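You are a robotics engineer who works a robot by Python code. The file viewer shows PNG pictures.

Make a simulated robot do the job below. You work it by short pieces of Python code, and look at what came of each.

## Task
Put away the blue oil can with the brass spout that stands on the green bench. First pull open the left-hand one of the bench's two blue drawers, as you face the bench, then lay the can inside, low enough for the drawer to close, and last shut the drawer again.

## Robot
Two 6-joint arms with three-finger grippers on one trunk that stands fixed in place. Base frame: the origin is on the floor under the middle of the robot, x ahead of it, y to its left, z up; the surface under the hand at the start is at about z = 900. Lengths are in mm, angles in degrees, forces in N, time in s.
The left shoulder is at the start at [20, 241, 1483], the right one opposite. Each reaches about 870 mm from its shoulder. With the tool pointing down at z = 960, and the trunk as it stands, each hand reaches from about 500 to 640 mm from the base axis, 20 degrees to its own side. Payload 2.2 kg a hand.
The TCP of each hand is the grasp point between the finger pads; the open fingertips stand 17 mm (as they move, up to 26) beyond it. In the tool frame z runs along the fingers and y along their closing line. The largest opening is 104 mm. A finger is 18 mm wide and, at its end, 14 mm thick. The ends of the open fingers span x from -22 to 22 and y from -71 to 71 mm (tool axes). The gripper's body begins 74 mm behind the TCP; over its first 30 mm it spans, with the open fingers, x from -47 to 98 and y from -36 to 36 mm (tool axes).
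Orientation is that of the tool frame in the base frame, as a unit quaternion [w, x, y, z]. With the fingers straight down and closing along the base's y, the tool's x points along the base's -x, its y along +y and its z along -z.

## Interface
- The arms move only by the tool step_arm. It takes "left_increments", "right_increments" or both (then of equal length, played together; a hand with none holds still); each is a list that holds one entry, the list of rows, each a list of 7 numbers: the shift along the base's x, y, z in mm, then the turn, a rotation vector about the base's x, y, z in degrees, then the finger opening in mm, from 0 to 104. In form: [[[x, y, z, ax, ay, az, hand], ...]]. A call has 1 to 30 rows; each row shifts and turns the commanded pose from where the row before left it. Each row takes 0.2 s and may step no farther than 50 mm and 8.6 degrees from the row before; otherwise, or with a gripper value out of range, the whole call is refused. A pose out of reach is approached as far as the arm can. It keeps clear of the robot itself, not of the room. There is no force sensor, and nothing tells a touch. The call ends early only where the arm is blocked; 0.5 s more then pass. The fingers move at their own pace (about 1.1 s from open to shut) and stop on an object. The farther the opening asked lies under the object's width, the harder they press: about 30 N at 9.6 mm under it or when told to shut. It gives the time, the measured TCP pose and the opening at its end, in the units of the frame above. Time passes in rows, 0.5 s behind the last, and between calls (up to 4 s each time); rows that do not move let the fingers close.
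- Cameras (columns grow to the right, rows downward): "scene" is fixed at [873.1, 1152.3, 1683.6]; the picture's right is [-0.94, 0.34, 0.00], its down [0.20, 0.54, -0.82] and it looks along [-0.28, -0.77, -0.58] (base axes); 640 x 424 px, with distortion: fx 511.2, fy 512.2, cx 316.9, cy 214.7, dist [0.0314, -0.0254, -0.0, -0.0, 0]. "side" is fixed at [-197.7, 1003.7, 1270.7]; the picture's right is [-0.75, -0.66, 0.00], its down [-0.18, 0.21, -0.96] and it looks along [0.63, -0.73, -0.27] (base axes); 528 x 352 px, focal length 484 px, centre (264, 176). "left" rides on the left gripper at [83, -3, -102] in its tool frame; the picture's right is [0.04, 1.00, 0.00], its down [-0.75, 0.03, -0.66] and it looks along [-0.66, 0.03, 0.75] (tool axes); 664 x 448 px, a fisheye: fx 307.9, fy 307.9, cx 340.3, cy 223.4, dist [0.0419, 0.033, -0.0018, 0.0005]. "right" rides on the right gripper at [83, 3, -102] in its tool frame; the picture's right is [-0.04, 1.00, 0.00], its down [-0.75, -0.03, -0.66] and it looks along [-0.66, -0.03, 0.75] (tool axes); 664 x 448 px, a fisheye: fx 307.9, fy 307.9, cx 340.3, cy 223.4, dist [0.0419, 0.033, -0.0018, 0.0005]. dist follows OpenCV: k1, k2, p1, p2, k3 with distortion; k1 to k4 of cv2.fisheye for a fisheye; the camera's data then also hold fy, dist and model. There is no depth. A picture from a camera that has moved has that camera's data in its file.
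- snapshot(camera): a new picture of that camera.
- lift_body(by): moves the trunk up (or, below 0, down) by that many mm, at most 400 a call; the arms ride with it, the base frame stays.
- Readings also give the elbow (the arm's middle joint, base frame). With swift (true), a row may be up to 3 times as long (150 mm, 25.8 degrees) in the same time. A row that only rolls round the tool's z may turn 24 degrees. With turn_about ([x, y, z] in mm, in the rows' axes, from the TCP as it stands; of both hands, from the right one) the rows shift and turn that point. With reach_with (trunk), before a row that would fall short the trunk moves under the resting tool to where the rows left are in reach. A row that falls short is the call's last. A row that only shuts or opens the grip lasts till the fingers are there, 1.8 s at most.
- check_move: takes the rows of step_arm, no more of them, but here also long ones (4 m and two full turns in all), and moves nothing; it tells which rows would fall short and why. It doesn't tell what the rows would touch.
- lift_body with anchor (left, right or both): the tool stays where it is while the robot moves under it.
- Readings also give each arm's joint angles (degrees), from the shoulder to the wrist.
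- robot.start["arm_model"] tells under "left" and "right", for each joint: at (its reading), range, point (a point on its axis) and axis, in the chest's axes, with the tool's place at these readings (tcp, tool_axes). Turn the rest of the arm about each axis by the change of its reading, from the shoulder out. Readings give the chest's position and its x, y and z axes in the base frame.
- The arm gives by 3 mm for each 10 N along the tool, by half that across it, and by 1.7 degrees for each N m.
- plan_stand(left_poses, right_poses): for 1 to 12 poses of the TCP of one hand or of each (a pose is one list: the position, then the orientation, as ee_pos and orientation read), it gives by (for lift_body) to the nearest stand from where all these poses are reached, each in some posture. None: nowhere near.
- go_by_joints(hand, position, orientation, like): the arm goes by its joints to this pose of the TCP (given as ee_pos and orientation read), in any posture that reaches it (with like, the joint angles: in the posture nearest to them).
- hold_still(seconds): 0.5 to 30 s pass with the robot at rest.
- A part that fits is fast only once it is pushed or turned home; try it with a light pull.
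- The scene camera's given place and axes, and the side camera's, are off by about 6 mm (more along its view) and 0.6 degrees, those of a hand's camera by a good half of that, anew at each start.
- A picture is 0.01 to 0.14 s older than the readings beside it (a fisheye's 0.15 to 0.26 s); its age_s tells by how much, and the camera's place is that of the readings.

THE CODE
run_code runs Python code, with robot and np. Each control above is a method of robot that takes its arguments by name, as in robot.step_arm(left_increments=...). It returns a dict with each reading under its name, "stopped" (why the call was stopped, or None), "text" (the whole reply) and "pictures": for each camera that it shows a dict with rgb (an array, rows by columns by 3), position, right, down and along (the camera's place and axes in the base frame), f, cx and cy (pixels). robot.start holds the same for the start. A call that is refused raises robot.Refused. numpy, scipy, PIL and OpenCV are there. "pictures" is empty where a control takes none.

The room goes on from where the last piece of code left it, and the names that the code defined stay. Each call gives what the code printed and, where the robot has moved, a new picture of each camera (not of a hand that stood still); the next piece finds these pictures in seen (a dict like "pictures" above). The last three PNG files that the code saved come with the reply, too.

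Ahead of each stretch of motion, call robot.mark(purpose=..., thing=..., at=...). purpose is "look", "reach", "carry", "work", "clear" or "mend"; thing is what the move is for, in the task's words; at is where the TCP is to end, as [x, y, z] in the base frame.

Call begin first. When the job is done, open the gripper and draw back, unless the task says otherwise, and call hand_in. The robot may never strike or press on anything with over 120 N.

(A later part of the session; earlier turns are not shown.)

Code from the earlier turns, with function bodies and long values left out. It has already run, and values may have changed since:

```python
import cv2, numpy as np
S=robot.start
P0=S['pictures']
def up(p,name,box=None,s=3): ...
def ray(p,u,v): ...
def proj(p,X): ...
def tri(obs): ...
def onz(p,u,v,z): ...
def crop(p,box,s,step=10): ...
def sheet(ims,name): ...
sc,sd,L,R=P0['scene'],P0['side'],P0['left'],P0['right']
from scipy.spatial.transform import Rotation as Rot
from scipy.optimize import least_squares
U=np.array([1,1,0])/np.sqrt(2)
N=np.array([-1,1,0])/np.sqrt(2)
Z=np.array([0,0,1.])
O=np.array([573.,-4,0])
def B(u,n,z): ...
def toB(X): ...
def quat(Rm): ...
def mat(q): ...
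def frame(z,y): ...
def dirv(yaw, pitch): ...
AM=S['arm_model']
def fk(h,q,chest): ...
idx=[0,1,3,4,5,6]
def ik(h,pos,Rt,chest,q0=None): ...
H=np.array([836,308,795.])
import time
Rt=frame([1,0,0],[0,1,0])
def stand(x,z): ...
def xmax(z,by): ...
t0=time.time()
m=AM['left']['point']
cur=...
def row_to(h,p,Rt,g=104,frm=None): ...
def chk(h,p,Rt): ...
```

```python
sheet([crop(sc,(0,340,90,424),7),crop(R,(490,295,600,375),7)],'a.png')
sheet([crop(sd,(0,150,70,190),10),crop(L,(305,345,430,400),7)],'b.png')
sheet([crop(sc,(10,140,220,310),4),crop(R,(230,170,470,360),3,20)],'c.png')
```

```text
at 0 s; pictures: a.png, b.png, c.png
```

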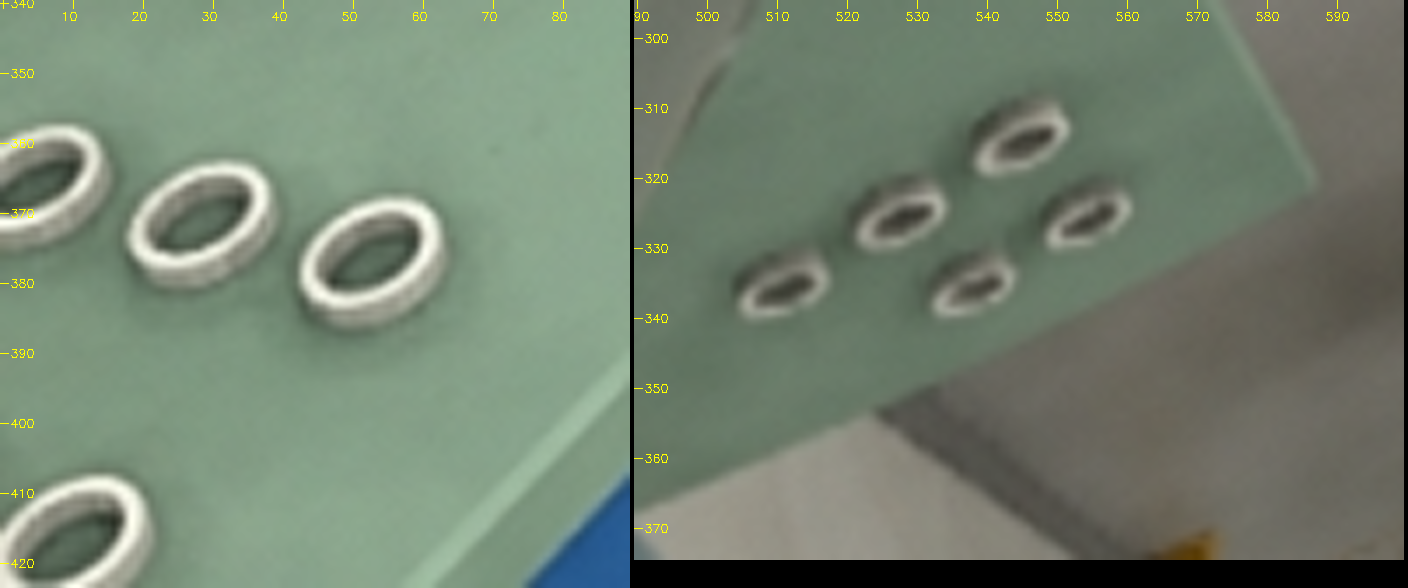

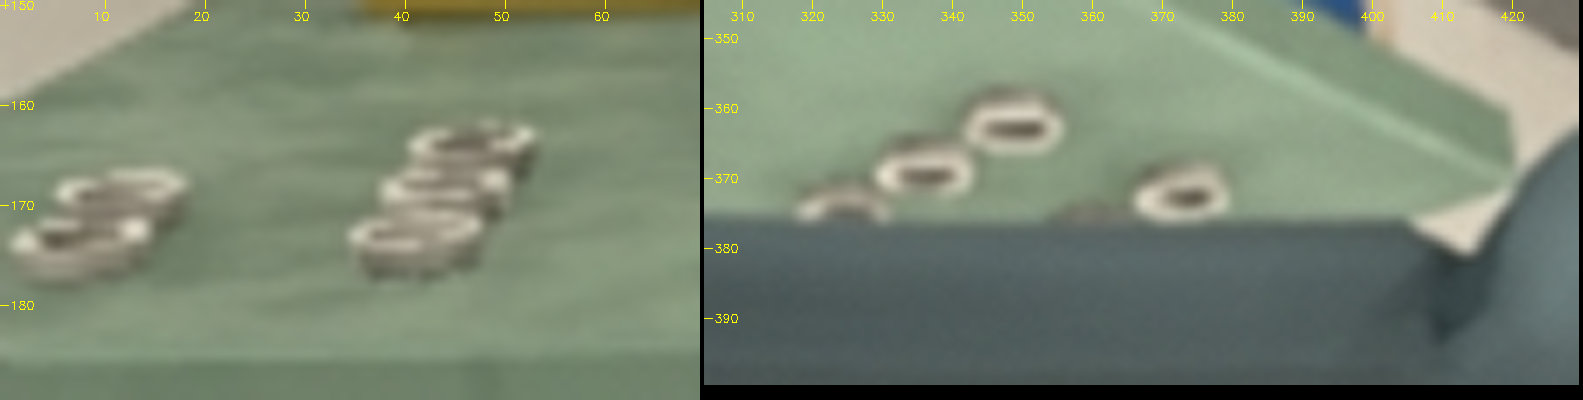

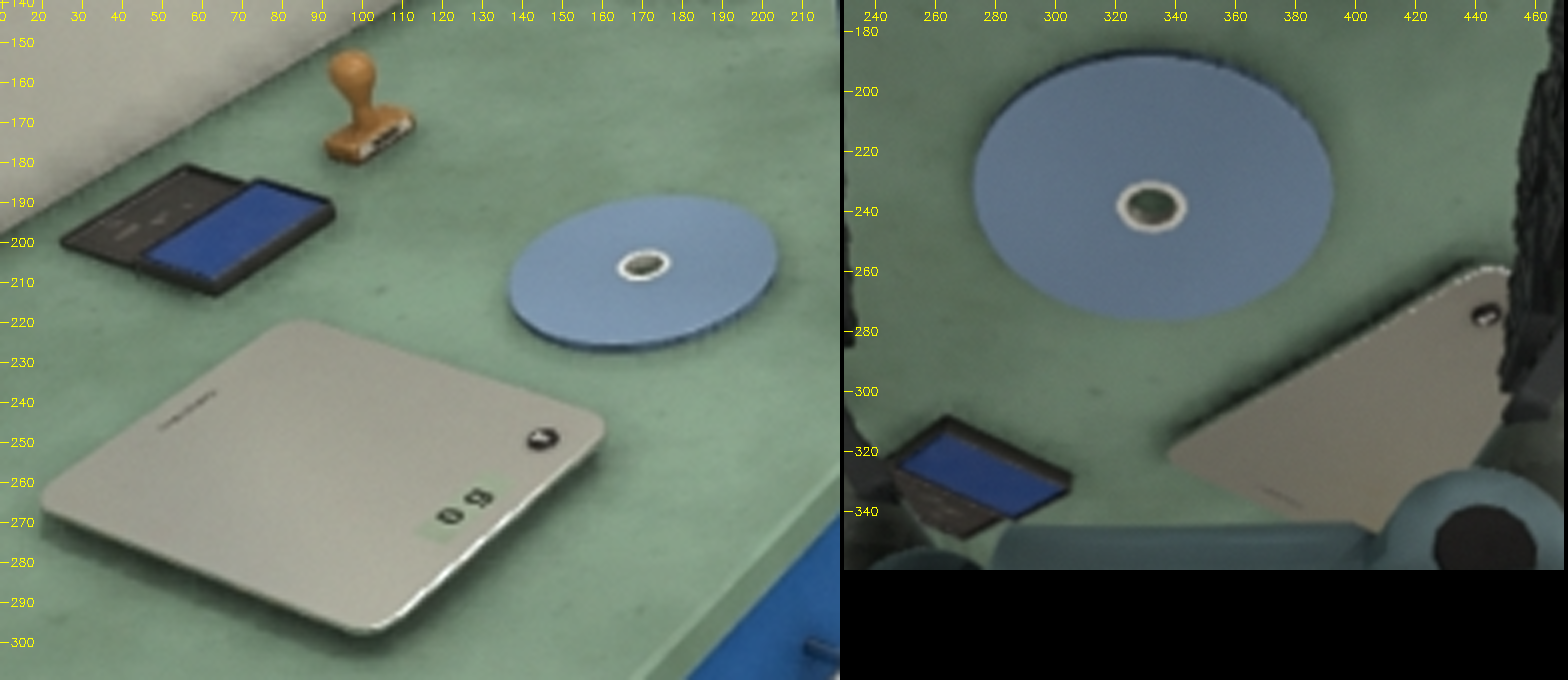

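```python
OBS={
'hr':[('scene',211.5,301),('left',242.8,226),('side',175,219)],
'hl':[('scene',169,348.7),('left',305.5,268.5),('side',116,220.5)],
'hrc':[('scene',223.5,305.5),('left',252.5,215.5),('side',174.5,223.2)],
'hlc':[('scene',182,354),('left',318,260.5),('side',113.5,225.3),('right',535.5,208.5)],
'cap':[('scene',236.3,116),('side',339.3,118.5),('right',55,136.5)],
'lever':[('scene',219,124),('side',320.5,120.3),('right',101,181)],
'disc':[('scene',170.3,205.6),('side',231.3,156.7),('right',332,238.5),('left',104.8,280.5)],
'wdisc':[('scene',184.3,124.8),('right',44.5,195.3)],
'disc2':[('scene',217,103.5),('side',396.2,137.7)],
'gt':[('scene',276,210),('side',295,193),('left',66,132)],
'gb':[('scene',277.5,247),('side',294,241),('left',116,99)],
'r1':[('scene',52.6,376),('right',545,314.8),('side',41,172.7),('left',349,363)],
'r2':[('scene',28.2,370.5),('right',527.7,325.7),('side',43.8,168),('left',336,369.6)],
'r3':[('scene',4.5,365),('right',511,335.8),('side',46.8,163.6)],
'r4':[('scene',10,415.8),('right',554.5,325.8),('side',7.7,173),('left',373,372.7)],
'r5':[('right',538,335.7),('side',11.7,168.3)],
'btn':[('scene',145,249),('right',443.5,274.5),('side',170,160.3)],
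'stamp':[('scene',97.5,157.5),('side',245.3,124),('left',55,331)],
}
def adj(p,d):
    q=dict(p); r=Rot.from_rotvec(np.radians(d[3:])).as_matrix()
    q['position']=np.array(p['position'])+d[:3]
    for k in('right','down','along'): q[k]=r@np.array(p[k])
    return q
cams=['scene','side','left','right']; names=list(OBS)
X0=np.array([tri([(P0[c],u,v) for c,u,v in OBS[n]])[0] for n in names])
sig={'scene':[4,4,4,.4,.4,.4],'side':[4,4,4,.4,.4,.4],'left':[2,2,2,.25,.25,.25],'right':[2,2,2,.25,.25,.25]}
def res(x):
    D=x[:24].reshape(4,6); X=x[24:].reshape(-1,3); C={c:adj(P0[c],D[i]) for i,c in enumerate(cams)}
    r=[(D[i]/sig[c]) for i,c in enumerate(cams)]
    for j,n in enumerate(names):
        for c,u,v in OBS[n]: r.append((proj(C[c],X[j])[0]-[u,v])/.6)
    zs=[X[names.index(k)][2] for k in('r1','r2','r3','r4','r5')]; r.append((np.array(zs)-np.mean(zs))/1.)
    zs=[X[names.index(k)][2] for k in('hr','hl','hrc','hlc')]; r.append((np.array(zs)-np.mean(zs))/1.)
    return np.concatenate(r)
s=least_squares(res,np.r_[np.zeros(24),X0.ravel()],loss='soft_l1')
D=dict(zip(cams,s.x[:24].reshape(4,6))); XX=dict(zip(names,s.x[24:].reshape(-1,3)))
print(np.sqrt(np.mean(s.fun**2)))
for c in cams: print(c,D[c].round(2))
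for n in names: print(n,XX[n].round(1),toB(XX[n]))
C0={c:adj(P0[c],D[c]) for c in cams}
```

```text
0.45029164192737475
scene [-0.9   0.41 -0.48  0.28  0.03  0.12]
side [ 3.67  0.82 -0.21  0.17  0.12  0.09]
left [-0.42  0.58 -1.42  0.12  0.15 -0.27]
right [-0.05 -0.96  1.78 -0.14 -0.13  0.48]
hr [806.2 230.4 789.7] [330.6   0.9 789.7]
hl [919.7 342.6 789.4] [490.2  -0.  789.4]
hrc [781.2 252.9 789.4] [328.9  34.5 789.4]
hlc [894.6 368.3 789.8] [490.6  35.9 789.8]
cap [ 610.1 -270.4 1026.1] [-162.1 -214.6 1026.1]
lever [ 666.6 -251.5 1016.6] [-108.8 -241.2 1016.6]
disc [851.8 -37.5 907.2] [ 173.5 -220.8  907.2]
wdisc [ 746.1 -521.7  906.9] [-243.7 -488.4  906.9]
disc2 [ 605.1 -664.1  905.4] [-444.  -489.5  905.4]
gt [572.8  -1.1 856.2] [  1.9   2.2 856.2]
gb [574.6  -4.8 713.8] [ 5.000e-01 -1.700e+00  7.138e+02]
r1 [1116.2  441.4  908.9] [699.1 -69.1 908.9]
r2 [1158.3  413.1  908.8] [ 708.8 -118.9  908.8]
r3 [1199.9  384.9  908.9] [ 718.3 -168.3  908.9]
r4 [1178.1  504.2  909.4] [787.2 -68.5 909.4]
r5 [1222.2  476.1  909. ] [ 798.5 -119.6  909. ]
btn [929.8 141.5 917.9] [ 355.2 -149.4  917.9]
stamp [1018.2 -277.5  958.6] [ 121.4 -508.2  958.6]
at 0 s; pictures: none, as the robot has not moved
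```

```python
Rr=C0['right'];Sd=C0['side'];Sc=C0['scene']
c0=XX['cap'][:2]
def rayz(p,u,v,c):
    o,d=ray(p,u,v); t=((c-o[:2])@d[:2])/(d[:2]@d[:2]); X=o+t*d
    return round(float(np.linalg.norm(X[:2]-c)),1),round(float(X[2]),1)
print('side edges',rayz(Sd,326,150,c0),rayz(Sd,350.2,150,c0),'scene',rayz(Sc,226.5,146,c0),rayz(Sc,251,146,c0))
print('right edges',rayz(Rr,100,66,c0),rayz(Rr,130,129,c0))
def onplane(p,u,v,c,az):
    o,d=ray(p,u,v); e=dirv(az,0); w=np.cross(Z,e); c=np.r_[c,900]
    X=o+d*((c-o)@w)/(d@w); return round(float((X-c)@e),1),round(float(X[2]-900),1)
for az in (12,16,20,24):
    print(az,'handle',[onplane(*o,c0,az) for o in[(Sd,319,130),(Sc,219.5,133),(Rr,112,168),(Sd,319,147),(Sc,221.5,150),(Rr,143,139)]])
    print('   spout',[onplane(*o,c0,az) for o in[(Sd,380.5,103),(Sd,365,102),(Sd,351,105),(Sd,343,112),(Rr,0,128),(Rr,20,135),(Rr,40,137)]])
```

```text
side edges (37.4, 924.5) (38.1, 927.2) scene (38.9, 929.9) (36.5, 923.4)
right edges (37.6, 929.0) (39.9, 941.0)
12 handle [(66.5, 83.4), (59.0, 86.1), (59.7, 88.6), (64.6, 28.2), (59.2, 28.7), (60.5, 21.0)]
   spout [(-125.7, 181.6), (-78.7, 181.6), (-35.6, 169.8), (-11.1, 146.6), (-30.8, 166.6), (-17.8, 155.1), (-7.1, 139.8)]
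16 handle [(64.7, 84.4), (60.7, 88.3), (58.8, 92.4), (62.9, 29.3), (60.9, 31.1), (59.5, 25.8)]
   spout [(-123.6, 180.4), (-77.2, 180.8), (-34.8, 169.4), (-10.8, 146.5), (-31.0, 165.3), (-17.8, 154.3), (-7.1, 139.4)]
20 handle [(63.4, 85.2), (62.8, 90.7), (58.1, 96.0), (61.6, 30.3), (63.0, 33.7), (58.8, 30.5)]
   spout [(-122.1, 179.3), (-76.1, 180.1), (-34.3, 169.1), (-10.6, 146.4), (-31.4, 163.9), (-18.0, 153.5), (-7.2, 139.1)]
24 handle [(62.4, 86.1), (65.4, 93.2), (57.7, 99.5), (60.7, 31.3), (65.6, 36.4), (58.4, 35.1)]
   spout [(-121.3, 178.2), (-75.4, 179.5), (-33.9, 168.8), (-10.5, 146.3), (-32.0, 162.5), (-18.2, 152.6), (-7.2, 138.7)]
at 0 s; pictures: none, as the robot has not moved
```

```python
CAN=np.array([610.,-270.4,900]); HAZ=18
def camup(yaw,pitch):
    z=dirv(yaw,pitch); return frame(z,np.cross(z,Z))
def chest(by,dx=0): return np.array([1.2+dx,.9,1482.8+by])
def show(name,h,p,Rt,by,q0=None,dx=0):
    best=None
    seeds=[q0] if q0 is not None else [[40,10,0,60,a,b,c] for a in(-70,0,70) for b in(-80,) for c in(-110,0,110)]
    for s_ in seeds:
        q,e=ik(h,p,Rt,chest(by,dx),s_)
        if best is None or e<best[1]-.05: best=(q,e)
    q,e=best; _,_,pts=fk(h,q,chest(by,dx))
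    print(name,by,q,'err',e,'elbow',pts[3].round(),toB(pts[3]).round(),'wrist',pts[5].round()); return q
GH=50
for by in(-150,-200):
    Rg=camup(60,15); show('R grasp','right',CAN+GH*Z,Rg,by); show('R pre','right',CAN+GH*Z-130*Rg[:,2],Rg,by)
    for sp,yw in(([619,-50,900],42),([650,-20,900],45),([640,-30,900],50)):
        Rg=camup(yw,15); show('R set','right',np.array(sp)+GH*Z,Rg,by)
for by in(-250,-320):
    for sp,yw in(([619,-50,900],42),([650,-20,900],45),([640,-30,900],50)):
        Rg=camup(yw-42-55,12); show('L pick','left',np.array(sp)+GH*Z,Rg,by); show('   pre','left',np.array(sp)+GH*Z-110*Rg[:,2],Rg,by)
for by in(-420,-470,-520):
    for yw,pt in((-20,10),(-25,15),(-30,10),(-35,10)):
        show('handle %d %d'%(yw,pt),'left',B(375,38,790),frame(dirv(yw,pt),-Z),by,q0=[50,10,0,30,60,-40,0])
```

```text
R grasp -150 [ 30.2  21.4   0.   50.6 -85.   72.3 -92.7] err 0.0 elbow [ 208. -366. 1072.] [-514.    2. 1072.] wrist [ 508. -448. 1005.]
R pre -150 [ 21.7  36.3   0.   58.6 -71.   77.3 -91. ] err 0.0 elbow [ 151. -444. 1087.] [-609.  -13. 1087.] wrist [ 445. -557. 1038.]
R set -150 [  16.9   -6.9    0.    76.4 -122.4   44.   -68.5] err 0.0 elbow [ 149. -199. 1016.] [-438.  162. 1016.] wrist [ 467. -187. 1005.]
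R set -150 [  24.6   -8.6    0.    64.8 -119.5   43.4  -74.1] err 0.0 elbow [ 190. -189. 1037.] [-402.  140. 1037.] wrist [ 505. -165. 1005.]
R set -150 [  24.9   -6.1    0.    64.7 -115.3   49.1  -76.9] err 0.0 elbow [ 192. -204. 1036.] [-411.  128. 1036.] wrist [ 508. -187. 1005.]
R grasp -200 [ 28.5  23.5   0.   61.7 -86.   72.2 -82.6] err 0.0 elbow [ 197. -377. 1021.] [-530.    2. 1021.] wrist [ 507. -448. 1005.]
R pre -200 [ 20.5  39.9   0.   67.5 -69.3  75.6 -83. ] err 0.0 elbow [ 141. -461. 1047.] [-628.  -18. 1047.] wrist [ 445. -556. 1038.]
R set -200 [  17.3   -7.6    0.    84.9 -130.    49.1  -58.6] err 0.0 elbow [ 151. -195.  967.] [-434.  163.  967.] wrist [ 467. -187. 1005.]
R set -200 [  24.3   -9.5    0.    74.  -127.8   48.2  -63.4] err 0.0 elbow [ 188. -184.  987.] [-400.  145.  987.] wrist [ 505. -165. 1004.]
R set -200 [  24.7   -6.7    0.    74.  -122.4   53.3  -66.6] err 0.0 elbow [ 191. -201.  986.] [-409.  131.  986.] wrist [ 508. -187. 1005.]
L pick -250 [  24.8  -16.2    0.    78.6 -129.5   57.4  -64.8] err 0.0 elbow [187. 146. 947.] [-167.  379.  947.] wrist [500. 120. 994.]
   pre -250 [  14.9   -6.1    0.    99.9 -123.7   66.   -55.6] err 0.0 elbow [138. 205. 911.] [-160.  456.  911.] wrist [ 438.  208. 1017.]
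L pick -250 [  28.5  -12.3    0.    73.9 -126.3   54.1  -64.4] err 0.0 elbow [207. 169. 953.] [-136.  381.  953.] wrist [522. 144. 994.]
   pre -250 [  17.8   -2.3    0.    96.2 -121.6   62.5  -54.6] err 0.0 elbow [154. 228. 916.] [-132.  460.  916.] wrist [ 456.  228. 1017.]
L pick -250 [  24.5  -16.1    0.    79.2 -133.9   50.7  -60.4] err 0.0 elbow [185. 147. 946.] [-168.  381.  946.] wrist [499. 122. 995.]
   pre -250 [  12.9   -7.8    0.   102.6 -130.6   60.5  -51.4] err 0.0 elbow [126. 195. 908.] [-175.  457.  908.] wrist [ 425.  201. 1017.]
L pick -320 [  27.9  -18.     0.    86.5 -136.    63.9  -54.8] err 0.0 elbow [200. 136. 889.] [-165.  362.  889.] wrist [500. 120. 994.]
   pre -320 [  19.9   -6.8    0.   106.6 -128.2   72.5  -45.3] err 0.0 elbow [165. 201. 853.] [-143.  433.  853.] wrist [ 438.  208. 1017.]
L pick -320 [  31.4  -13.6    0.    81.9 -133.2   60.4  -53.7] err 0.0 elbow [220. 161. 894.] [-132.  366.  894.] wrist [522. 144. 994.]
   pre -320 [  22.5   -2.5    0.   102.8 -126.3   68.7  -44.1] err 0.0 elbow [180. 227. 858.] [-115.  441.  858.] wrist [ 456.  229. 1016.]
L pick -320 [  27.6  -17.9    0.    87.  -141.4   58.   -50.4] err 0.0 elbow [199. 136. 888.] [-165.  364.  888.] wrist [498. 122. 994.]
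   pre -320 [  18.    -8.9    0.   109.3 -136.1   68.3  -41.7] err 0.0 elbow [154. 189. 850.] [-160.  432.  850.] wrist [ 425.  200. 1017.]
handle -20 10 -420 [ 52.3  10.8   0.   32.8  84.  -29.4   8.9] err 0.0 elbow [306. 306. 881.] [ 30. 408. 881.] wrist [615. 359. 827.]
handle -25 15 -420 [ 57.3  12.    0.   26.1  79.1 -36.3  10.6] err 0.0 elbow [320. 313. 908.] [ 45. 404. 908.] wrist [625. 375. 845.]
handle -30 10 -420 [ 63.6  12.9   0.   10.6  97.5 -41.7 -11.4] err 7.5 elbow [334. 318. 942.] [ 59. 397. 942.] wrist [623. 389. 830.]
handle -35 10 -420 [ 63.9  13.8   0.   10.6  95.7 -46.4 -10.7] err 18.4 elbow [333. 324. 944.] [ 62. 401. 944.] wrist [622. 399. 834.]
handle -20 10 -470 [ 50.8  11.5   0.   44.5  67.9 -32.3  28.3] err 0.0 elbow [300. 310. 824.] [ 30. 415. 824.] wrist [615. 360. 827.]
handle -25 15 -470 [ 55.1  12.6   0.   39.5  66.3 -39.9  27.8] err 0.0 elbow [313. 317. 847.] [ 43. 411. 847.] wrist [626. 374. 845.]
handle -30 10 -470 [ 59.2  13.7   0.   28.   84.4 -42.5   7.9] err 0.0 elbow [323. 323. 869.] [ 54. 408. 869.] wrist [630. 393. 827.]
handle -35 10 -470 [ 68.   14.4   0.   10.6  91.4 -48.1  -5.5] err 4.6 elbow [340. 327. 917.] [ 70. 399. 917.] wrist [636. 406. 828.]
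handle -20 10 -520 [ 51.9  12.    0.   51.5  58.1 -36.4  40.5] err 0.0 elbow [304. 313. 780.] [ 34. 415. 780.] wrist [615. 359. 827.]
handle -25 15 -520 [ 56.1  13.2   0.   46.5  58.9 -44.1  38. ] err 0.0 elbow [315. 320. 802.] [ 47. 412. 802.] wrist [625. 375. 845.]
handle -30 10 -520 [ 58.2  14.3   0.   38.8  74.8 -44.7  21.9] err 0.0 elbow [319. 327. 814.] [ 54. 413. 814.] wrist [630. 392. 827.]
handle -35 10 -520 [ 64.   15.1   0.   27.3  81.5 -49.7  11.4] err 0.0 elbow [332. 331. 845.] [ 66. 408. 845.] wrist [640. 408. 827.]
at 0 s; pictures: none, as the robot has not moved
```

```python
from scipy.interpolate import CubicSpline, PchipInterpolator
from scipy.spatial.transform import RotationSpline
from scipy.spatial import cKDTree
state={k:S[k] for k in S if k not in('pictures','arm_model')}
grip={'left':104.,'right':104.}
def upd(r,resync=None):
    for k in r:
        if k not in('pictures',): state[k]=r[k]
    for h in('left','right'):
        cur[h]=(np.array(state[h+'_ee_pos'],float),mat(state[h+'_orientation']))
    print('stopped:',r['stopped'])
    for k in('time','left_ee_pos','left_finger_gap','left_joint angles','right_ee_pos','right_finger_gap','right_joint angles','chest position','chest axes'): print(' ',k,state.get(k))
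    return r
def path(h,wps,vmax=42,wmax=8.0,n=None,start=None,ease=.55):
    """wps: list of (pos,R,grip). Smooth path, eased at both ends. returns list of poses"""
    p0,R0=cur[h] if start is None else start[:2]
    g0=grip[h] if start is None else start[2]
    P=np.array([p0]+[w[0] for w in wps],float); Rs=Rot.from_matrix([R0]+[w[1] for w in wps]); G=[g0]+[w[2] for w in wps]
    d=[max(np.linalg.norm(P[i+1]-P[i])/vmax,np.degrees((Rs[i+1]*Rs[i].inv()).magnitude())/wmax,.3) for i in range(len(P)-1)]
    T=np.r_[0,np.cumsum(d)]; fp=PchipInterpolator(T,P); fg=PchipInterpolator(T,G)
    from scipy.spatial.transform import Slerp
    fr=Slerp(T,Rs)
    tt=np.linspace(0,T[-1],400); pp=fp(tt); rr=fr(tt)
    ds=np.maximum(np.linalg.norm(np.diff(pp,axis=0),axis=1)/vmax,np.degrees((rr[1:]*rr[:-1].inv()).magnitude())/wmax)+1e-6
    Sx=np.r_[0,np.cumsum(ds)]
    m=n or int(np.ceil(Sx[-1]+2*ease+.3))
    w=np.ones(m)
    if m>=4: w[0]=w[-1]=.35; w[1]=w[-2]=.8
    if m>=4 and n is None:
        while Sx[-1]/w.sum()>1.04: w=np.insert(w,2,1.)
    ts=np.interp(np.cumsum(w)/w.sum()*Sx[-1],Sx,tt)
    return [(fp(t),fr(min(t,T[-1])).as_matrix(),float(fg(t))) for t in ts]
def rows(h,poses):
    out=[];f=cur[h]
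    for p,Rm,g in poses: out.append(row_to(h,p,Rm,min(104,max(0,g)),f)); f=(p,Rm)
    return out
def box(x,y,z,st=7):
    g=[np.linspace(a,b,max(2,int((b-a)/st)+1)) for a,b in(x,y,z)]
    M=np.stack(np.meshgrid(*g,indexing='ij'),-1); k=np.ones(M.shape[:3],bool); k[1:-1,1:-1,1:-1]=False
    return M[k]
def hand_pts(g,fingers=True):
    e=17+9*(104-g)/104
    L_=[box((-47,47),(-36,36),(-135,-74),10),box((-62,-40),(-25,25),(-140,-95),10),box((72,112),(-17,17),(-135,-88),8),box((47,90),(-12,12),(-160,-115),10),box((-42,42),(-42,42),(-200,-135),14)]
    if fingers: L_+=[box((-9,9),(-g/2-15,-g/2),(-5,e),5),box((-22,22),(g/2,g/2+15),(-5,e),5),box((-11,11),(-g/2-24,-g/2),(-45,-5)),box((-24,24),(g/2,g/2+24),(-45,-5))]
    return np.vstack(L_)
def can_local(body=True):
    # x: handle direction, z: axis, origin at base
    pts=[]
    if body:
        for z_,r in [(z_,38) for z_ in range(0,69,6)]+[(75,33),(82,28),(89,23),(96,19),(103,19),(109,19),(118,8),(128,8)]:
            pts+=[[r*np.cos(a),r*np.sin(a),z_] for a in np.linspace(0,6.283,28)]
    def poly(Pp,ws):
        Pp=np.array(Pp,float)
        for a,b in zip(Pp[:-1],Pp[1:]):
            for t in np.linspace(0,1,6):
                c=a+(b-a)*t
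                for w in ws: pts.append([c[0],w,c[1]])
    poly([(38,18),(55,26),(62,35),(62,88),(56,100),(19,104)],(-7,0,7)); poly([(8,125),(30,128),(60,117)],(-5,5))
    poly([(0,128),(-11,147),(-34,169),(-55,178),(-77,181),(-124,180)],(-4,0,4))
    return np.array(pts)
def can_world(c,az,body=True): return can_local(body)@Rot.from_euler('z',az,degrees=True).as_matrix().T+c
def sdbox(Pb,lo,hi):
    q=np.maximum(np.array(lo)-Pb,Pb-np.array(hi)); return np.linalg.norm(np.maximum(q,0),axis=1)+np.minimum(q.max(1),0)
def bench_d(Pw,op=0):
    Pb=np.stack([(Pw-O)@U,(Pw-O)@N,Pw[:,2]],1)
    d=np.minimum(sdbox(Pb,(-900,-700,860),(900,18,900)),sdbox(Pb,(-820,-600,714),(0 if op else 820,0,860)))
    if op:
        for lo,hi in(((3,op-20,714),(817,op,857)),((10,0,714),(30,op,850)),((10,-400,714),(810,op,735))): d=np.minimum(d,sdbox(Pb,lo,hi))
    return d
def audit(h,poses,ch,obst=None,op=0,every=1,fingers=True):
    q=state[h+'_joint angles']; tr=cKDTree(obst) if obst is not None else None
    for i,(p,Rm,g) in enumerate(poses):
        q,e=ik(h,p,Rm,ch,q)
        if i%every and i!=len(poses)-1: continue
        pts=fk(h,q,ch)[2]; t=np.linspace(0,1,14)[:,None]
        arm=np.vstack([pts[1]+(pts[3]-pts[1])*t,pts[3]+(pts[5]-pts[3])*t]); hp=hand_pts(g,fingers)@Rm.T+p
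        s_='%2d %s q%s e%.0f arm-bench %.0f hand-bench %.0f'%(i,p.round(),q[idx].round(),e,bench_d(arm,op).min()-58,bench_d(hp,op).min())
        if tr is not None: s_+=' arm-can %.0f hand-can %.0f'%(tr.query(arm)[0].min()-52,tr.query(hp)[0].min())
        print(s_)
    return q
BY1=-160
RgR=camup(60,15); GR=CAN+GH*Z
pre=GR-125*RgR[:,2]
from scipy.spatial.transform import Slerp
def mid(R0,R1,t): return Slerp([0,1],Rot.from_matrix([R0,R1]))(t).as_matrix()
p1=path('right',[(np.array([580,-215,1178.]),mid(cur['right'][1],RgR,.5),104),(pre-BY1*Z,RgR,104)])
q=audit('right',p1,chest(0),can_world(CAN,HAZ),every=2)
print(robot.check_move(right_increments=[rows('right',p1)])['text'])
sv=state['right_joint angles']; state['right_joint angles']=q
audit('right',[(pre+z_*Z,RgR,104) for z_ in(120,80,40)],chest(-40),can_world(CAN,HAZ))
audit('right',[(GR-d_*RgR[:,2],RgR,104) for d_ in(125,100,75,50,25,0)],chest(BY1),can_world(CAN,HAZ,False))
state['right_joint angles']=sv
```

```text
0 [ 623.  -28. 1129.] q[ 63. -19.  28.  -7. -92.  19.] e0 arm-bench 383 hand-bench 210 arm-can 295 hand-can 181
 2 [ 612.  -71. 1147.] q[  57.  -13.   44.    4. -103.   24.] e0 arm-bench 369 hand-bench 219 arm-can 255 hand-can 150
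 4 [ 601. -118. 1162.] q[  53.   -5.   53.   18. -110.   34.] e0 arm-bench 345 hand-bench 227 arm-can 220 hand-can 116
 6 [ 591. -162. 1173.] q[  50.    3.   58.   35. -112.   46.] e0 arm-bench 329 hand-bench 232 arm-can 194 hand-can 91
 8 [ 582. -205. 1178.] q[  46.   11.   60.   51. -110.   58.] e0 arm-bench 315 hand-bench 235 arm-can 181 hand-can 76
10 [ 574. -245. 1177.] q[  42.   19.   62.   66. -105.   68.] e0 arm-bench 304 hand-bench 236 arm-can 178 hand-can 66
12 [ 566. -284. 1173.] q[ 37.  25.  62.  79. -99.  76.] e0 arm-bench 295 hand-bench 236 arm-can 186 hand-can 59
14 [ 559. -321. 1165.] q[ 31.  31.  62.  91. -90.  83.] e0 arm-bench 288 hand-bench 236 arm-can 199 hand-can 55
16 [ 553. -356. 1152.] q[ 25.  35.  61. 103. -82.  88.] e0 arm-bench 261 hand-bench 221 arm-can 212 hand-can 53
18 [ 550. -375. 1142.] q[ 22.  36.  61. 109. -77.  91.] e0 arm-bench 239 hand-bench 207 arm-can 218 hand-can 52
every row is in reach
 0 [ 550. -375. 1102.] q[ 22.  36.  61. 109. -77.  91.] e0 arm-bench 199 hand-bench 167 arm-can 202 hand-can 20
 1 [ 550. -375. 1062.] q[ 24.  34.  52. 107. -78.  84.] e0 arm-bench 160 hand-bench 127 arm-can 192 hand-can 20
 2 [ 550. -375. 1022.] q[ 28.  31.  39. 105. -81.  74.] e0 arm-bench 119 hand-bench 87 arm-can 183 hand-can 54
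 0 [ 550. -375.  982.] q[ 22.  36.  61. 109. -77.  91.] e0 arm-bench 79 hand-bench 47 arm-can 192 hand-can 90
 1 [ 562. -354.  976.] q[ 23.  34.  60. 106. -76.  91.] e0 arm-bench 73 hand-bench 41 arm-can 171 hand-can 85
 2 [ 574. -333.  969.] q[ 24.  30.  59. 103. -75.  91.] e0 arm-bench 66 hand-bench 34 arm-can 150 hand-can 71
 3 [ 586. -312.  963.] q[ 26.  28.  58. 100. -74.  91.] e0 arm-bench 60 hand-bench 28 arm-can 130 hand-can 55
 4 [ 598. -291.  956.] q[ 28.  25.  56.  97. -73.  90.] e0 arm-bench 54 hand-bench 21 arm-can 110 hand-can 38
 5 [ 610. -270.  950.] q[ 30.  22.  53.  95. -72.  90.] e0 arm-bench 47 hand-bench 15 arm-can 91 hand-can 20
at 0 s; pictures: scene, side
```

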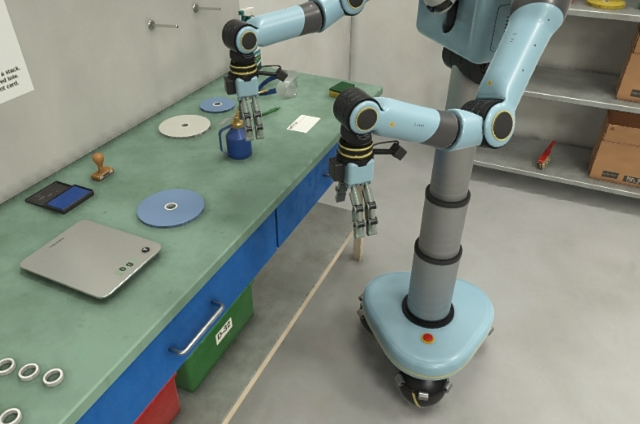

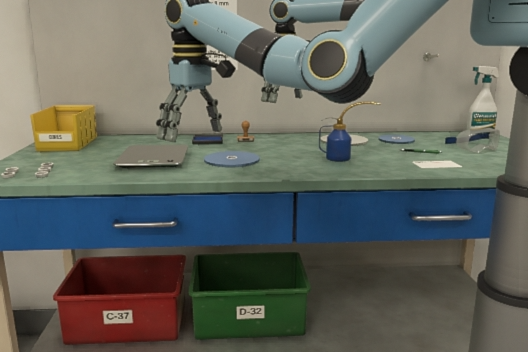

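```python
print('pen',onz(Sd,402,150,905),onz(Sd,441,151.5,905),onz(Sc,279,108,905))
print('goggles',onz(Sd,478,152,900),onz(Sc,291,96,900),onz(Sd,448,143,900))
print('card',onz(Sd,437,164,900))
print('bottle top',tri([(Sd,484,68),(Sc,247,9)]))
```

```text
pen [ 496.6 -487.1  905. ] [ 389.7 -551.2  905. ] [ 397.9 -550.1  905. ]
goggles [ 302.  -646.2  900. ] [ 318.8 -653.3  900. ] [ 431.3 -721.   900. ]
card [ 342.  -402.4  900. ]
bottle top (array([ 404.1, -936. , 1158.8]), [3.1, 3.1])
at 0 s; pictures: none, as the robot has not moved
```

```python
RgR=camup(60,17); pre=GR-135*RgR[:,2]
robot.mark(purpose='reach',thing='blue oil can',at=[float(x) for x in GR])
p1=path('right',[(np.array([578,-220,1178.]),mid(cur['right'][1],RgR,.5),104),(pre-BY1*Z,RgR,104)])
r=upd(robot.step_arm(right_increments=[rows('right',p1)]))
print(cur['right'][0],pre-BY1*Z)
if r['stopped'] is None and np.linalg.norm(cur['right'][0]-(pre-BY1*Z))<6:
    Pmid=r['pictures']
    r=upd(robot.lift_body(by=BY1))
```

```text
stopped: None
  time 4.0
  left_ee_pos [518.6, 397.3, 1104.3]
  left_finger_gap 103.9
  left_joint angles [31.7, 21.2, 0.0, 79.1, 19.4, -111.5, -4.2]
  right_ee_pos [546.2, -384.4, 1150.5]
  right_finger_gap 104.1
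  right_joint angles [21.2, 38.2, 0.0, 62.7, 108.2, -76.7, 93.0]
  chest position [1.0, 0.6, 1482.8]
  chest axes [[1.0, 0.0, -0.0014], [0.0, 1.0, 0.0], [0.0014, 0.0, 1.0]]
[ 546.2 -384.4 1150.5] [ 545.44942897 -382.20486868 1149.47018014]
stopped: None
  time 6.6
  left_ee_pos [518.6, 399.4, 944.8]
  left_finger_gap 103.9
  left_joint angles [31.9, 21.7, 0.0, 80.2, 19.9, -111.9, -3.8]
  right_ee_pos [547.1, -384.2, 990.7]
  right_finger_gap 104.1
  right_joint angles [21.2, 38.5, 0.0, 63.7, 108.7, -76.3, 93.1]
  chest position [4.3, 0.2, 1324.6]
  chest axes [[0.9999, 0.0, -0.0164], [0.0, 1.0, 0.0], [0.0164, 0.0, 0.9999]]
at 7 s; pictures: scene, right, left, side
```

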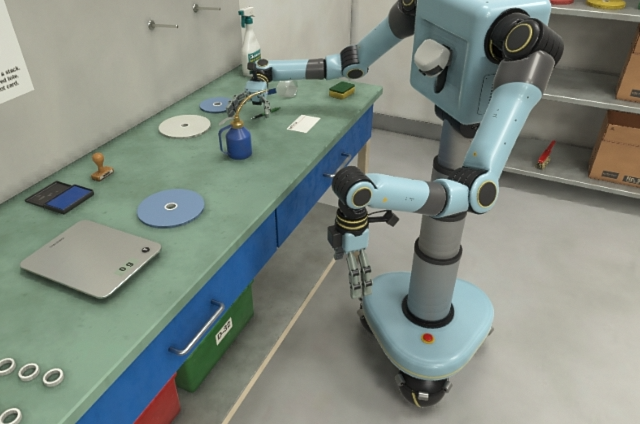

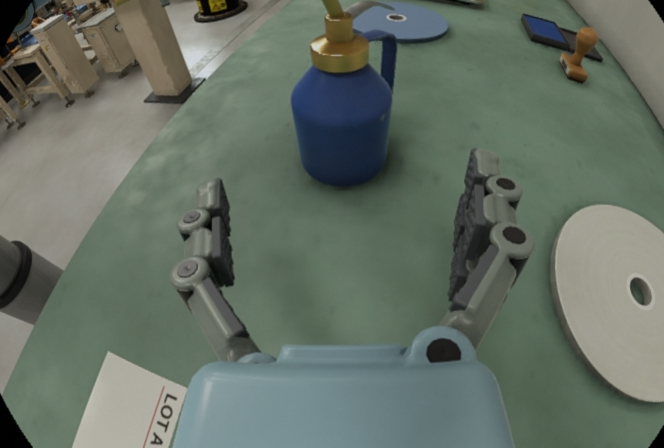

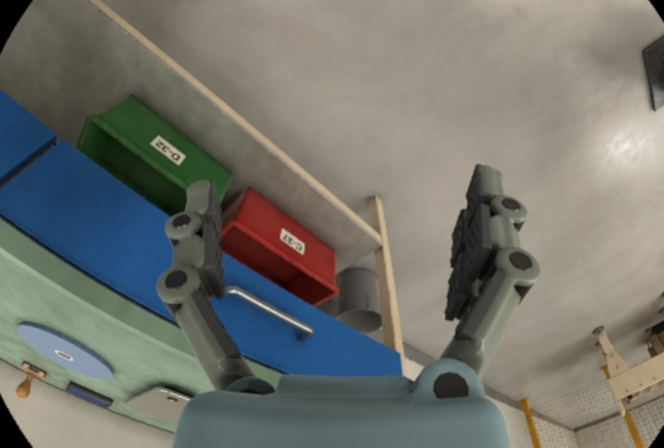

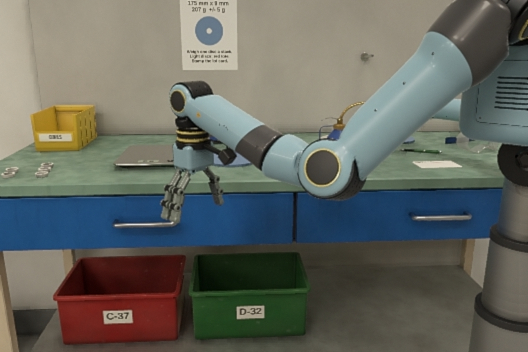

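```python
R00=mat(S['right_orientation'])
def fix(name,p,Rt=None):
    if name in('scene','side'): return adj(p,D[name])
    Rt=cur[name][1] if Rt is None else Rt
    M=Rt@R00.T
    return adj(p,np.r_[M@D[name][:3],M@D[name][3:]])
def over(p,pts,boxx,s,col=(255,0,0)):
    im=crop(p,boxx,s,20)
    for u,v in proj(p,pts): cv2.circle(im,(int((u-boxx[0]+.5)*s),int((v-boxx[1]+.5)*s)),1,col,-1)
    return im
R1=fix('right',seen['right']); L1=fix('left',seen['left'])
sheet([over(R1,can_world(CAN,HAZ),(260,0,430,200),4),crop(R1,(260,0,430,200),4,20)],'a.png')
hb=np.array([XX['hr'],XX['hrc'],XX['hlc'],XX['hl']]); hb=np.vstack([np.linspace(a,b,8) for a,b in zip(hb[:-1],hb[1:])])
sheet([over(L1,hb,(200,260,340,360),7)],'b.png')
```

```text
at 7 s; pictures: a.png, b.png
```

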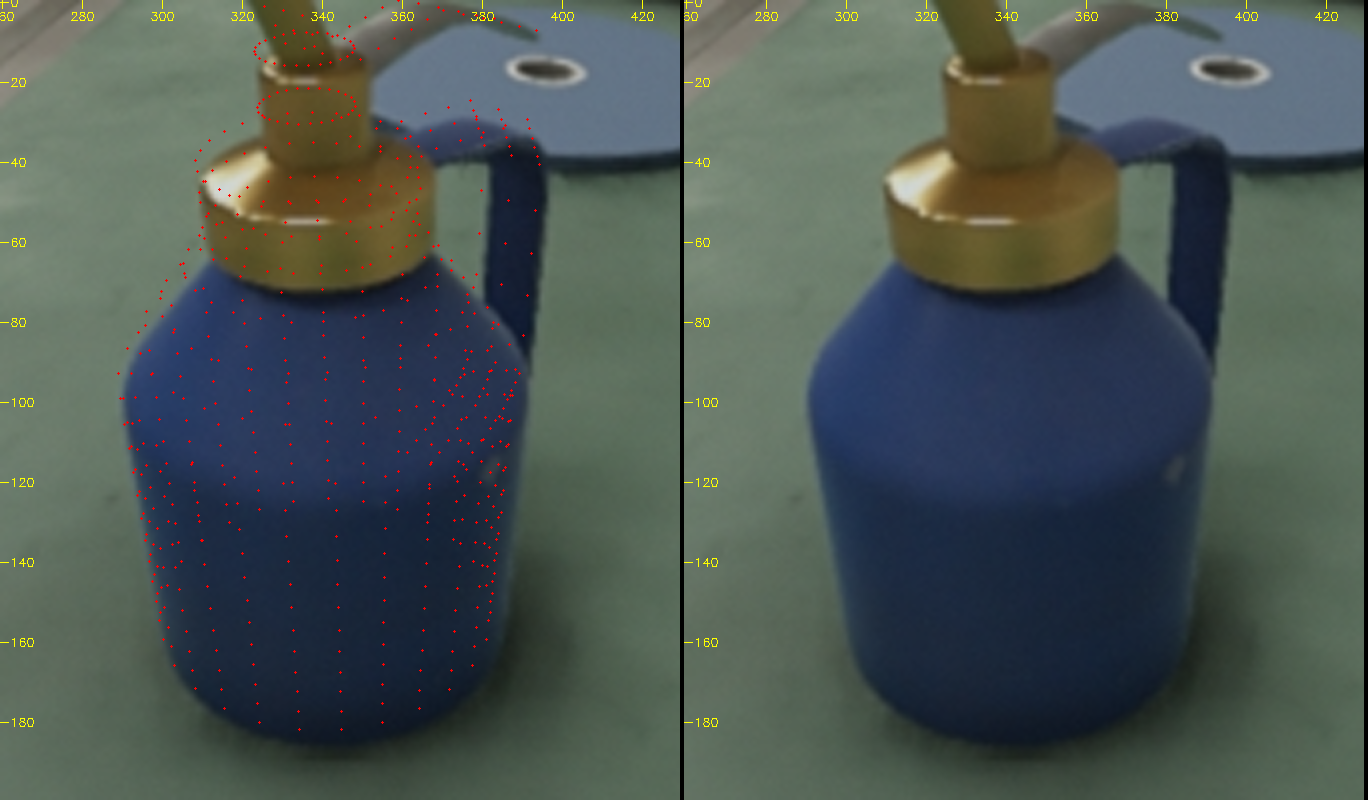

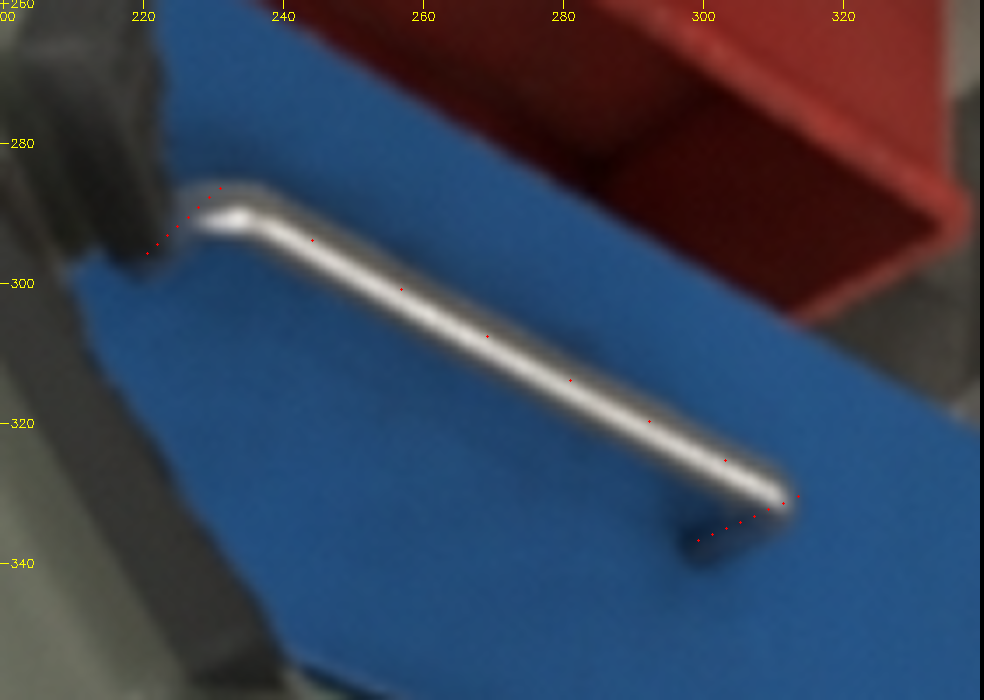

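```python
GH=47; CAN=np.array([610.2,-271.8,900]); GR=CAN+GH*Z
robot.mark(purpose='reach',thing='blue oil can',at=[float(x) for x in GR])
p2=path('right',[(GR,RgR,104)],vmax=30)
rw=rows('right',p2)+[[0,0,0,0,0,0,104],[0,0,0,0,0,0,60]]
r=upd(robot.step_arm(right_increments=[rw])); grip['right']=60
```

```text
stopped: None
  time 9.2
  left_ee_pos [519.2, 398.6, 944.3]
  left_finger_gap 103.9
  left_joint angles [31.9, 21.6, 0.0, 80.2, 19.9, -111.9, -3.8]
  right_ee_pos [610.4, -270.8, 946.7]
  right_finger_gap 79.9
  right_joint angles [29.5, 22.1, 0.0, 55.9, 92.4, -72.1, 91.8]
  chest position [4.7, 0.2, 1324.5]
  chest axes [[0.9999, 0.0, -0.0167], [0.0, 1.0, 0.0], [0.0167, 0.0, 0.9999]]
at 9 s; pictures: scene, right, side
```

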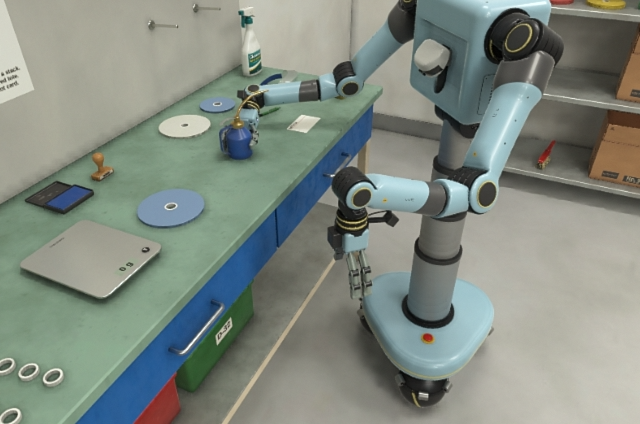

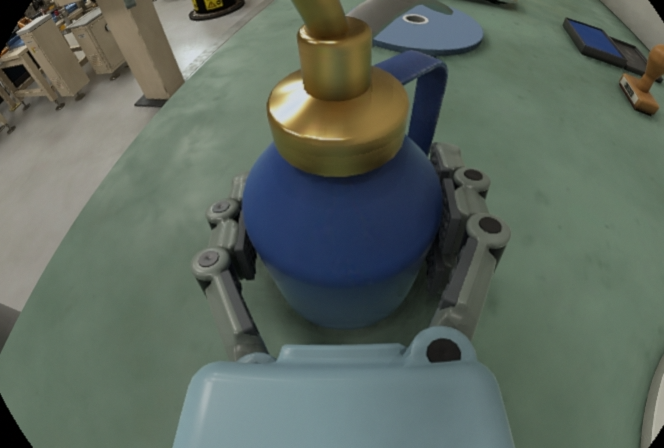

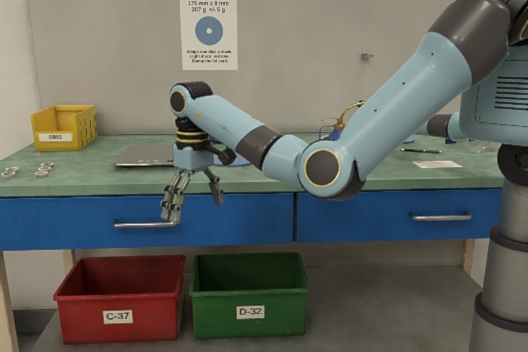

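```python
r=robot.snapshot(camera='right'); print(r['text'])
R2=fix('right',r['pictures']['right'])
sheet([over(R2,can_world(CAN,HAZ),(170,0,520,370),3)],'a.png')
def chestnow(): return np.array(state['chest position'])
SET=np.array([650.,-20,900]); RsR=camup(45,17)
p3=path('right',[(GR+[2,18,28],mid(RgR,RsR,.08),60),((GR+SET+GH*Z)/2+36*Z,mid(RgR,RsR,.5),60),(SET+GH*Z+[-2,-14,26],mid(RgR,RsR,.95),60),(SET+(GH+5)*Z,RsR,60)],vmax=34)
audit('right',p3,chestnow(),every=2)
print(robot.check_move(right_increments=[rows('right',p3)])['text'])
```

```text
taken
 0 [ 611. -266.  958.] q[ 28.  22.  58.  92. -72.  94.] e0 arm-bench 63 hand-bench 27
 2 [ 618. -215.  980.] q[ 25.  17.  70.  84. -65. 105.] e0 arm-bench 82 hand-bench 49
 4 [ 630. -148.  983.] q[ 24.   8.  75.  72. -60. 111.] e0 arm-bench 72 hand-bench 51
 6 [641. -80. 980.] q[ 24.  -1.  75.  61. -55. 115.] e0 arm-bench 72 hand-bench 49
 8 [649. -25. 963.] q[ 24.  -9.  71.  53. -47. 114.] e0 arm-bench 67 hand-bench 31
 9 [650. -20. 952.] q[ 24.  -9.  69.  54. -46. 112.] e0 arm-bench 56 hand-bench 20
every row is in reach
at 9 s; pictures: scene, side, a.png
```

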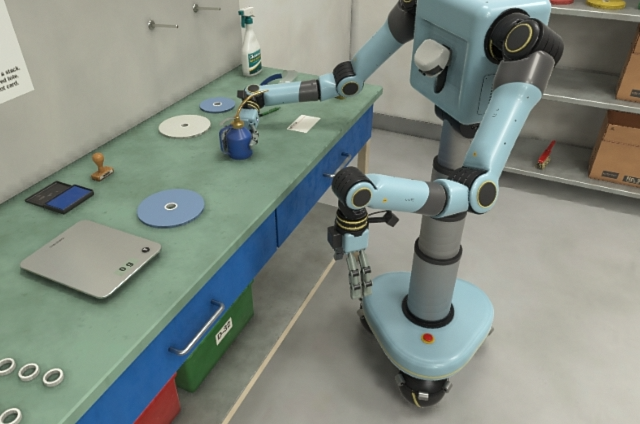

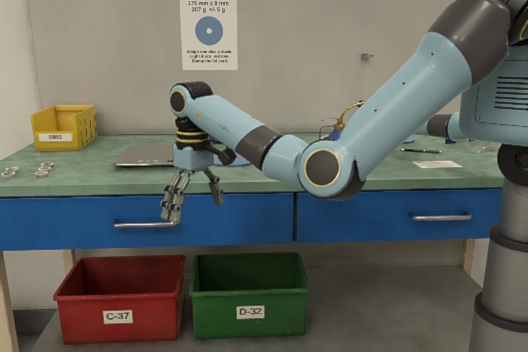

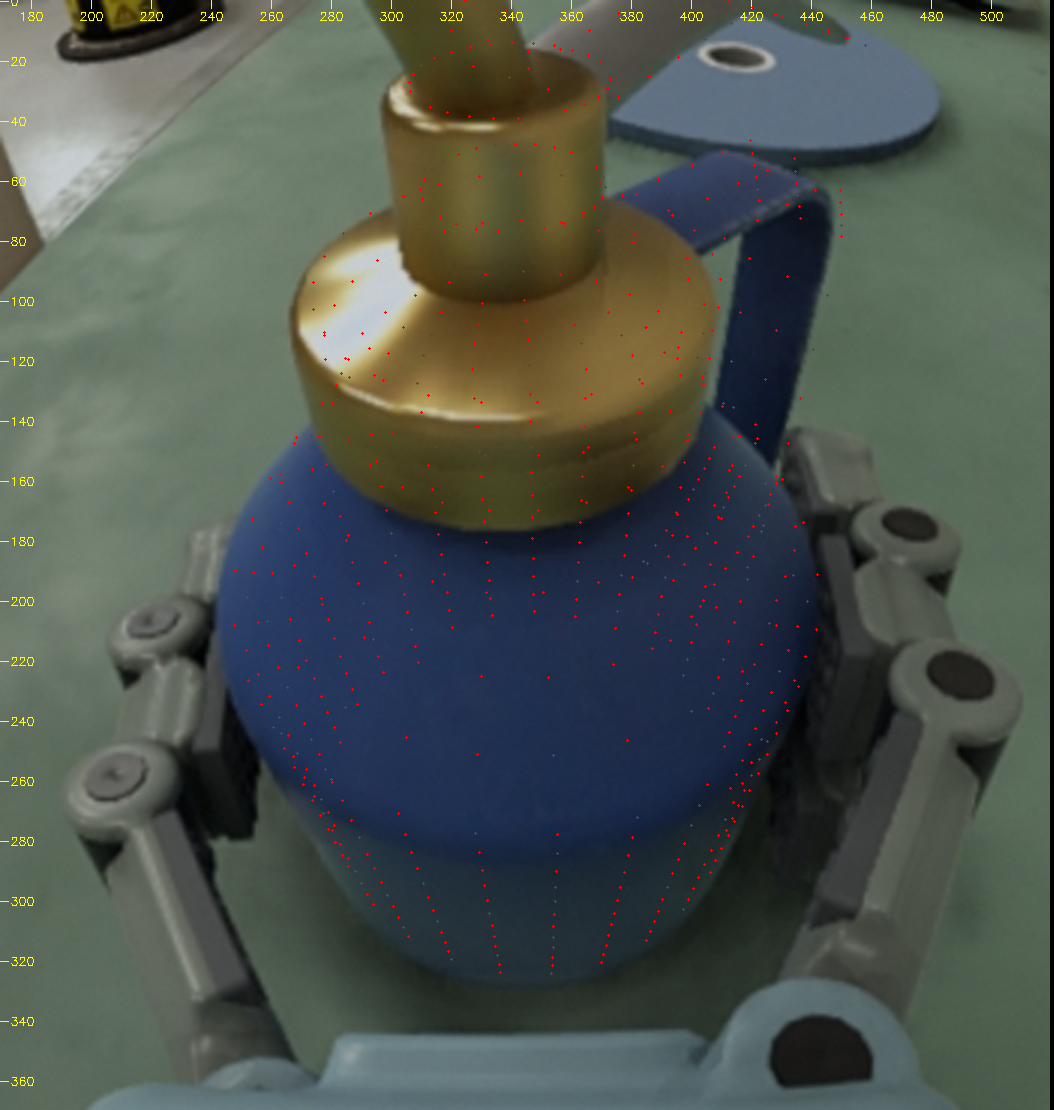

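```python
robot.mark(purpose='carry',thing='blue oil can',at=[float(x) for x in SET+GH*Z])
p3=path('right',[(GR+[2,18,28],mid(RgR,RsR,.08),60),((GR+SET+GH*Z)/2+36*Z,mid(RgR,RsR,.5),60),(SET+GH*Z+[-2,-14,26],mid(RgR,RsR,.95),60),(SET+(GH+6)*Z,RsR,60)],vmax=34)
p3+=[(SET+(GH+2)*Z,RsR,60),(SET+(GH-.3)*Z,RsR,60)]
r=upd(robot.step_arm(right_increments=[rows('right',p3)]))
print(np.degrees(Rot.from_matrix(cur['right'][1]@RsR.T).as_rotvec()))
```

```text
stopped: None
  time 12.0
  left_ee_pos [517.6, 400.2, 943.8]
  left_finger_gap 103.9
  left_joint angles [31.8, 21.7, 0.0, 80.3, 20.0, -111.8, -3.8]
  right_ee_pos [649.7, -20.0, 946.8]
  right_finger_gap 79.9
  right_joint angles [24.7, -9.2, 0.0, 68.6, 54.7, -45.3, 111.3]
  chest position [4.7, 0.4, 1324.6]
  chest axes [[0.9999, 0.0, -0.0167], [0.0, 1.0, -0.0002], [0.0167, 0.0002, 0.9999]]
[ 0.11575915 -0.31992731 -0.09790246]
at 12 s; pictures: scene, right, side
```

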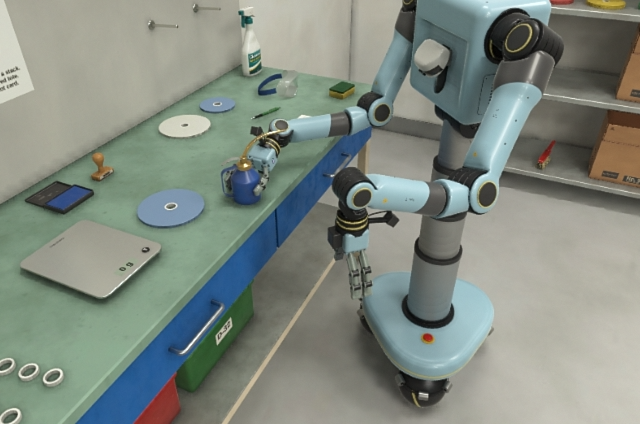

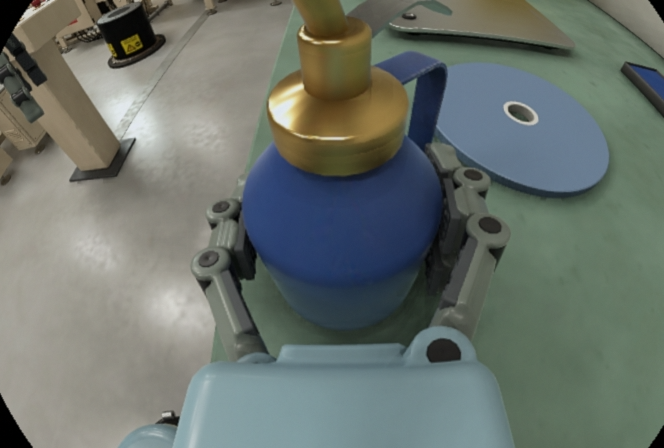

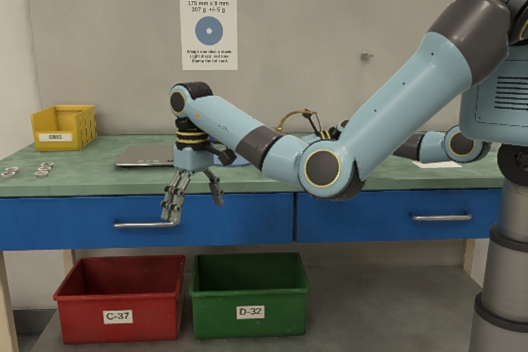

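```python
HAZ2=HAZ-15
for park in ([660,-150,1230],[680,-150,1260],[690,-170,1290],[660,-170,1300]):
    for by,dx in((-160,3),(-470,10),(-470,40)):
        q,e=ik('right',np.array(park),RsR,chest(by,dx),state['right_joint angles']); pts=fk('right',q,chest(by,dx))[2]
        t=np.linspace(0,1,14)[:,None]; arm=np.vstack([pts[1]+(pts[3]-pts[1])*t,pts[3]+(pts[5]-pts[3])*t])
        print(park,by,dx,q,e,pts[3].round(),round(bench_d(arm).min()-58))
for park in ([680,-150,1260],[690,-170,1290]): print(robot.plan_stand(right_poses=[park+quat(RsR)],left_poses=[list(B(385,38,790))+quat(frame(dirv(-25,10),-Z))])['text'])
```

```text
[660, -150, 1230] -160 3 [ 41.5   8.6   0.   93.5  53.1 -73.9 149.1] 0.0 [ 271. -292. 1089.] 131
[660, -150, 1230] -470 10 [ 84.1   6.6   0.   74.4  48.9 -92.7 163.7] 0.0 [ 373. -280. 1008.] 50
[660, -150, 1230] -470 40 [ 81.9   7.3   0.   82.3  50.  -96.3 168.2] 0.0 [ 402. -284.  995.] 37
[680, -150, 1260] -160 3 [ 47.4   8.    0.   88.5  52.5 -75.1 149.2] 0.0 [ 294. -288. 1115.] 157
[680, -150, 1260] -470 10 [ 91.2   5.9   0.   62.8  47.8 -90.  160. ] 0.0 [ 371. -276. 1051.] 82
[680, -150, 1260] -470 40 [ 88.4   6.5   0.   72.   48.7 -94.2 164.8] 0.0 [ 402. -279. 1034.] 68
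[690, -170, 1290] -160 3 [ 52.2  10.4   0.   84.8  54.8 -76.4 149.5] 0.0 [ 309. -303. 1140.] 182
[690, -170, 1290] -470 10 [ 98.6   7.4   0.   51.2  48.7 -88.3 155.8] 0.0 [ 362. -285. 1094.] 108
[690, -170, 1290] -470 40 [ 94.9   8.1   0.   62.1  49.6 -93.  161.3] 0.0 [ 396. -289. 1072.] 90
[660, -170, 1300] -160 3 [ 49.7  11.7   0.   92.7  55.1 -79.2 154.4] 0.0 [ 300. -310. 1129.] 171
[660, -170, 1300] -470 10 [ 96.8   7.9   0.   59.8  49.3 -92.8 160.9] 0.0 [ 364. -288. 1084.] 102
[660, -170, 1300] -470 40 [ 94.1   8.6   0.   68.9  50.6 -97.  165.9] 0.0 [ 397. -292. 1068.] 87
by: -400.0
by: -400.0
at 12 s; pictures: scene, side
```

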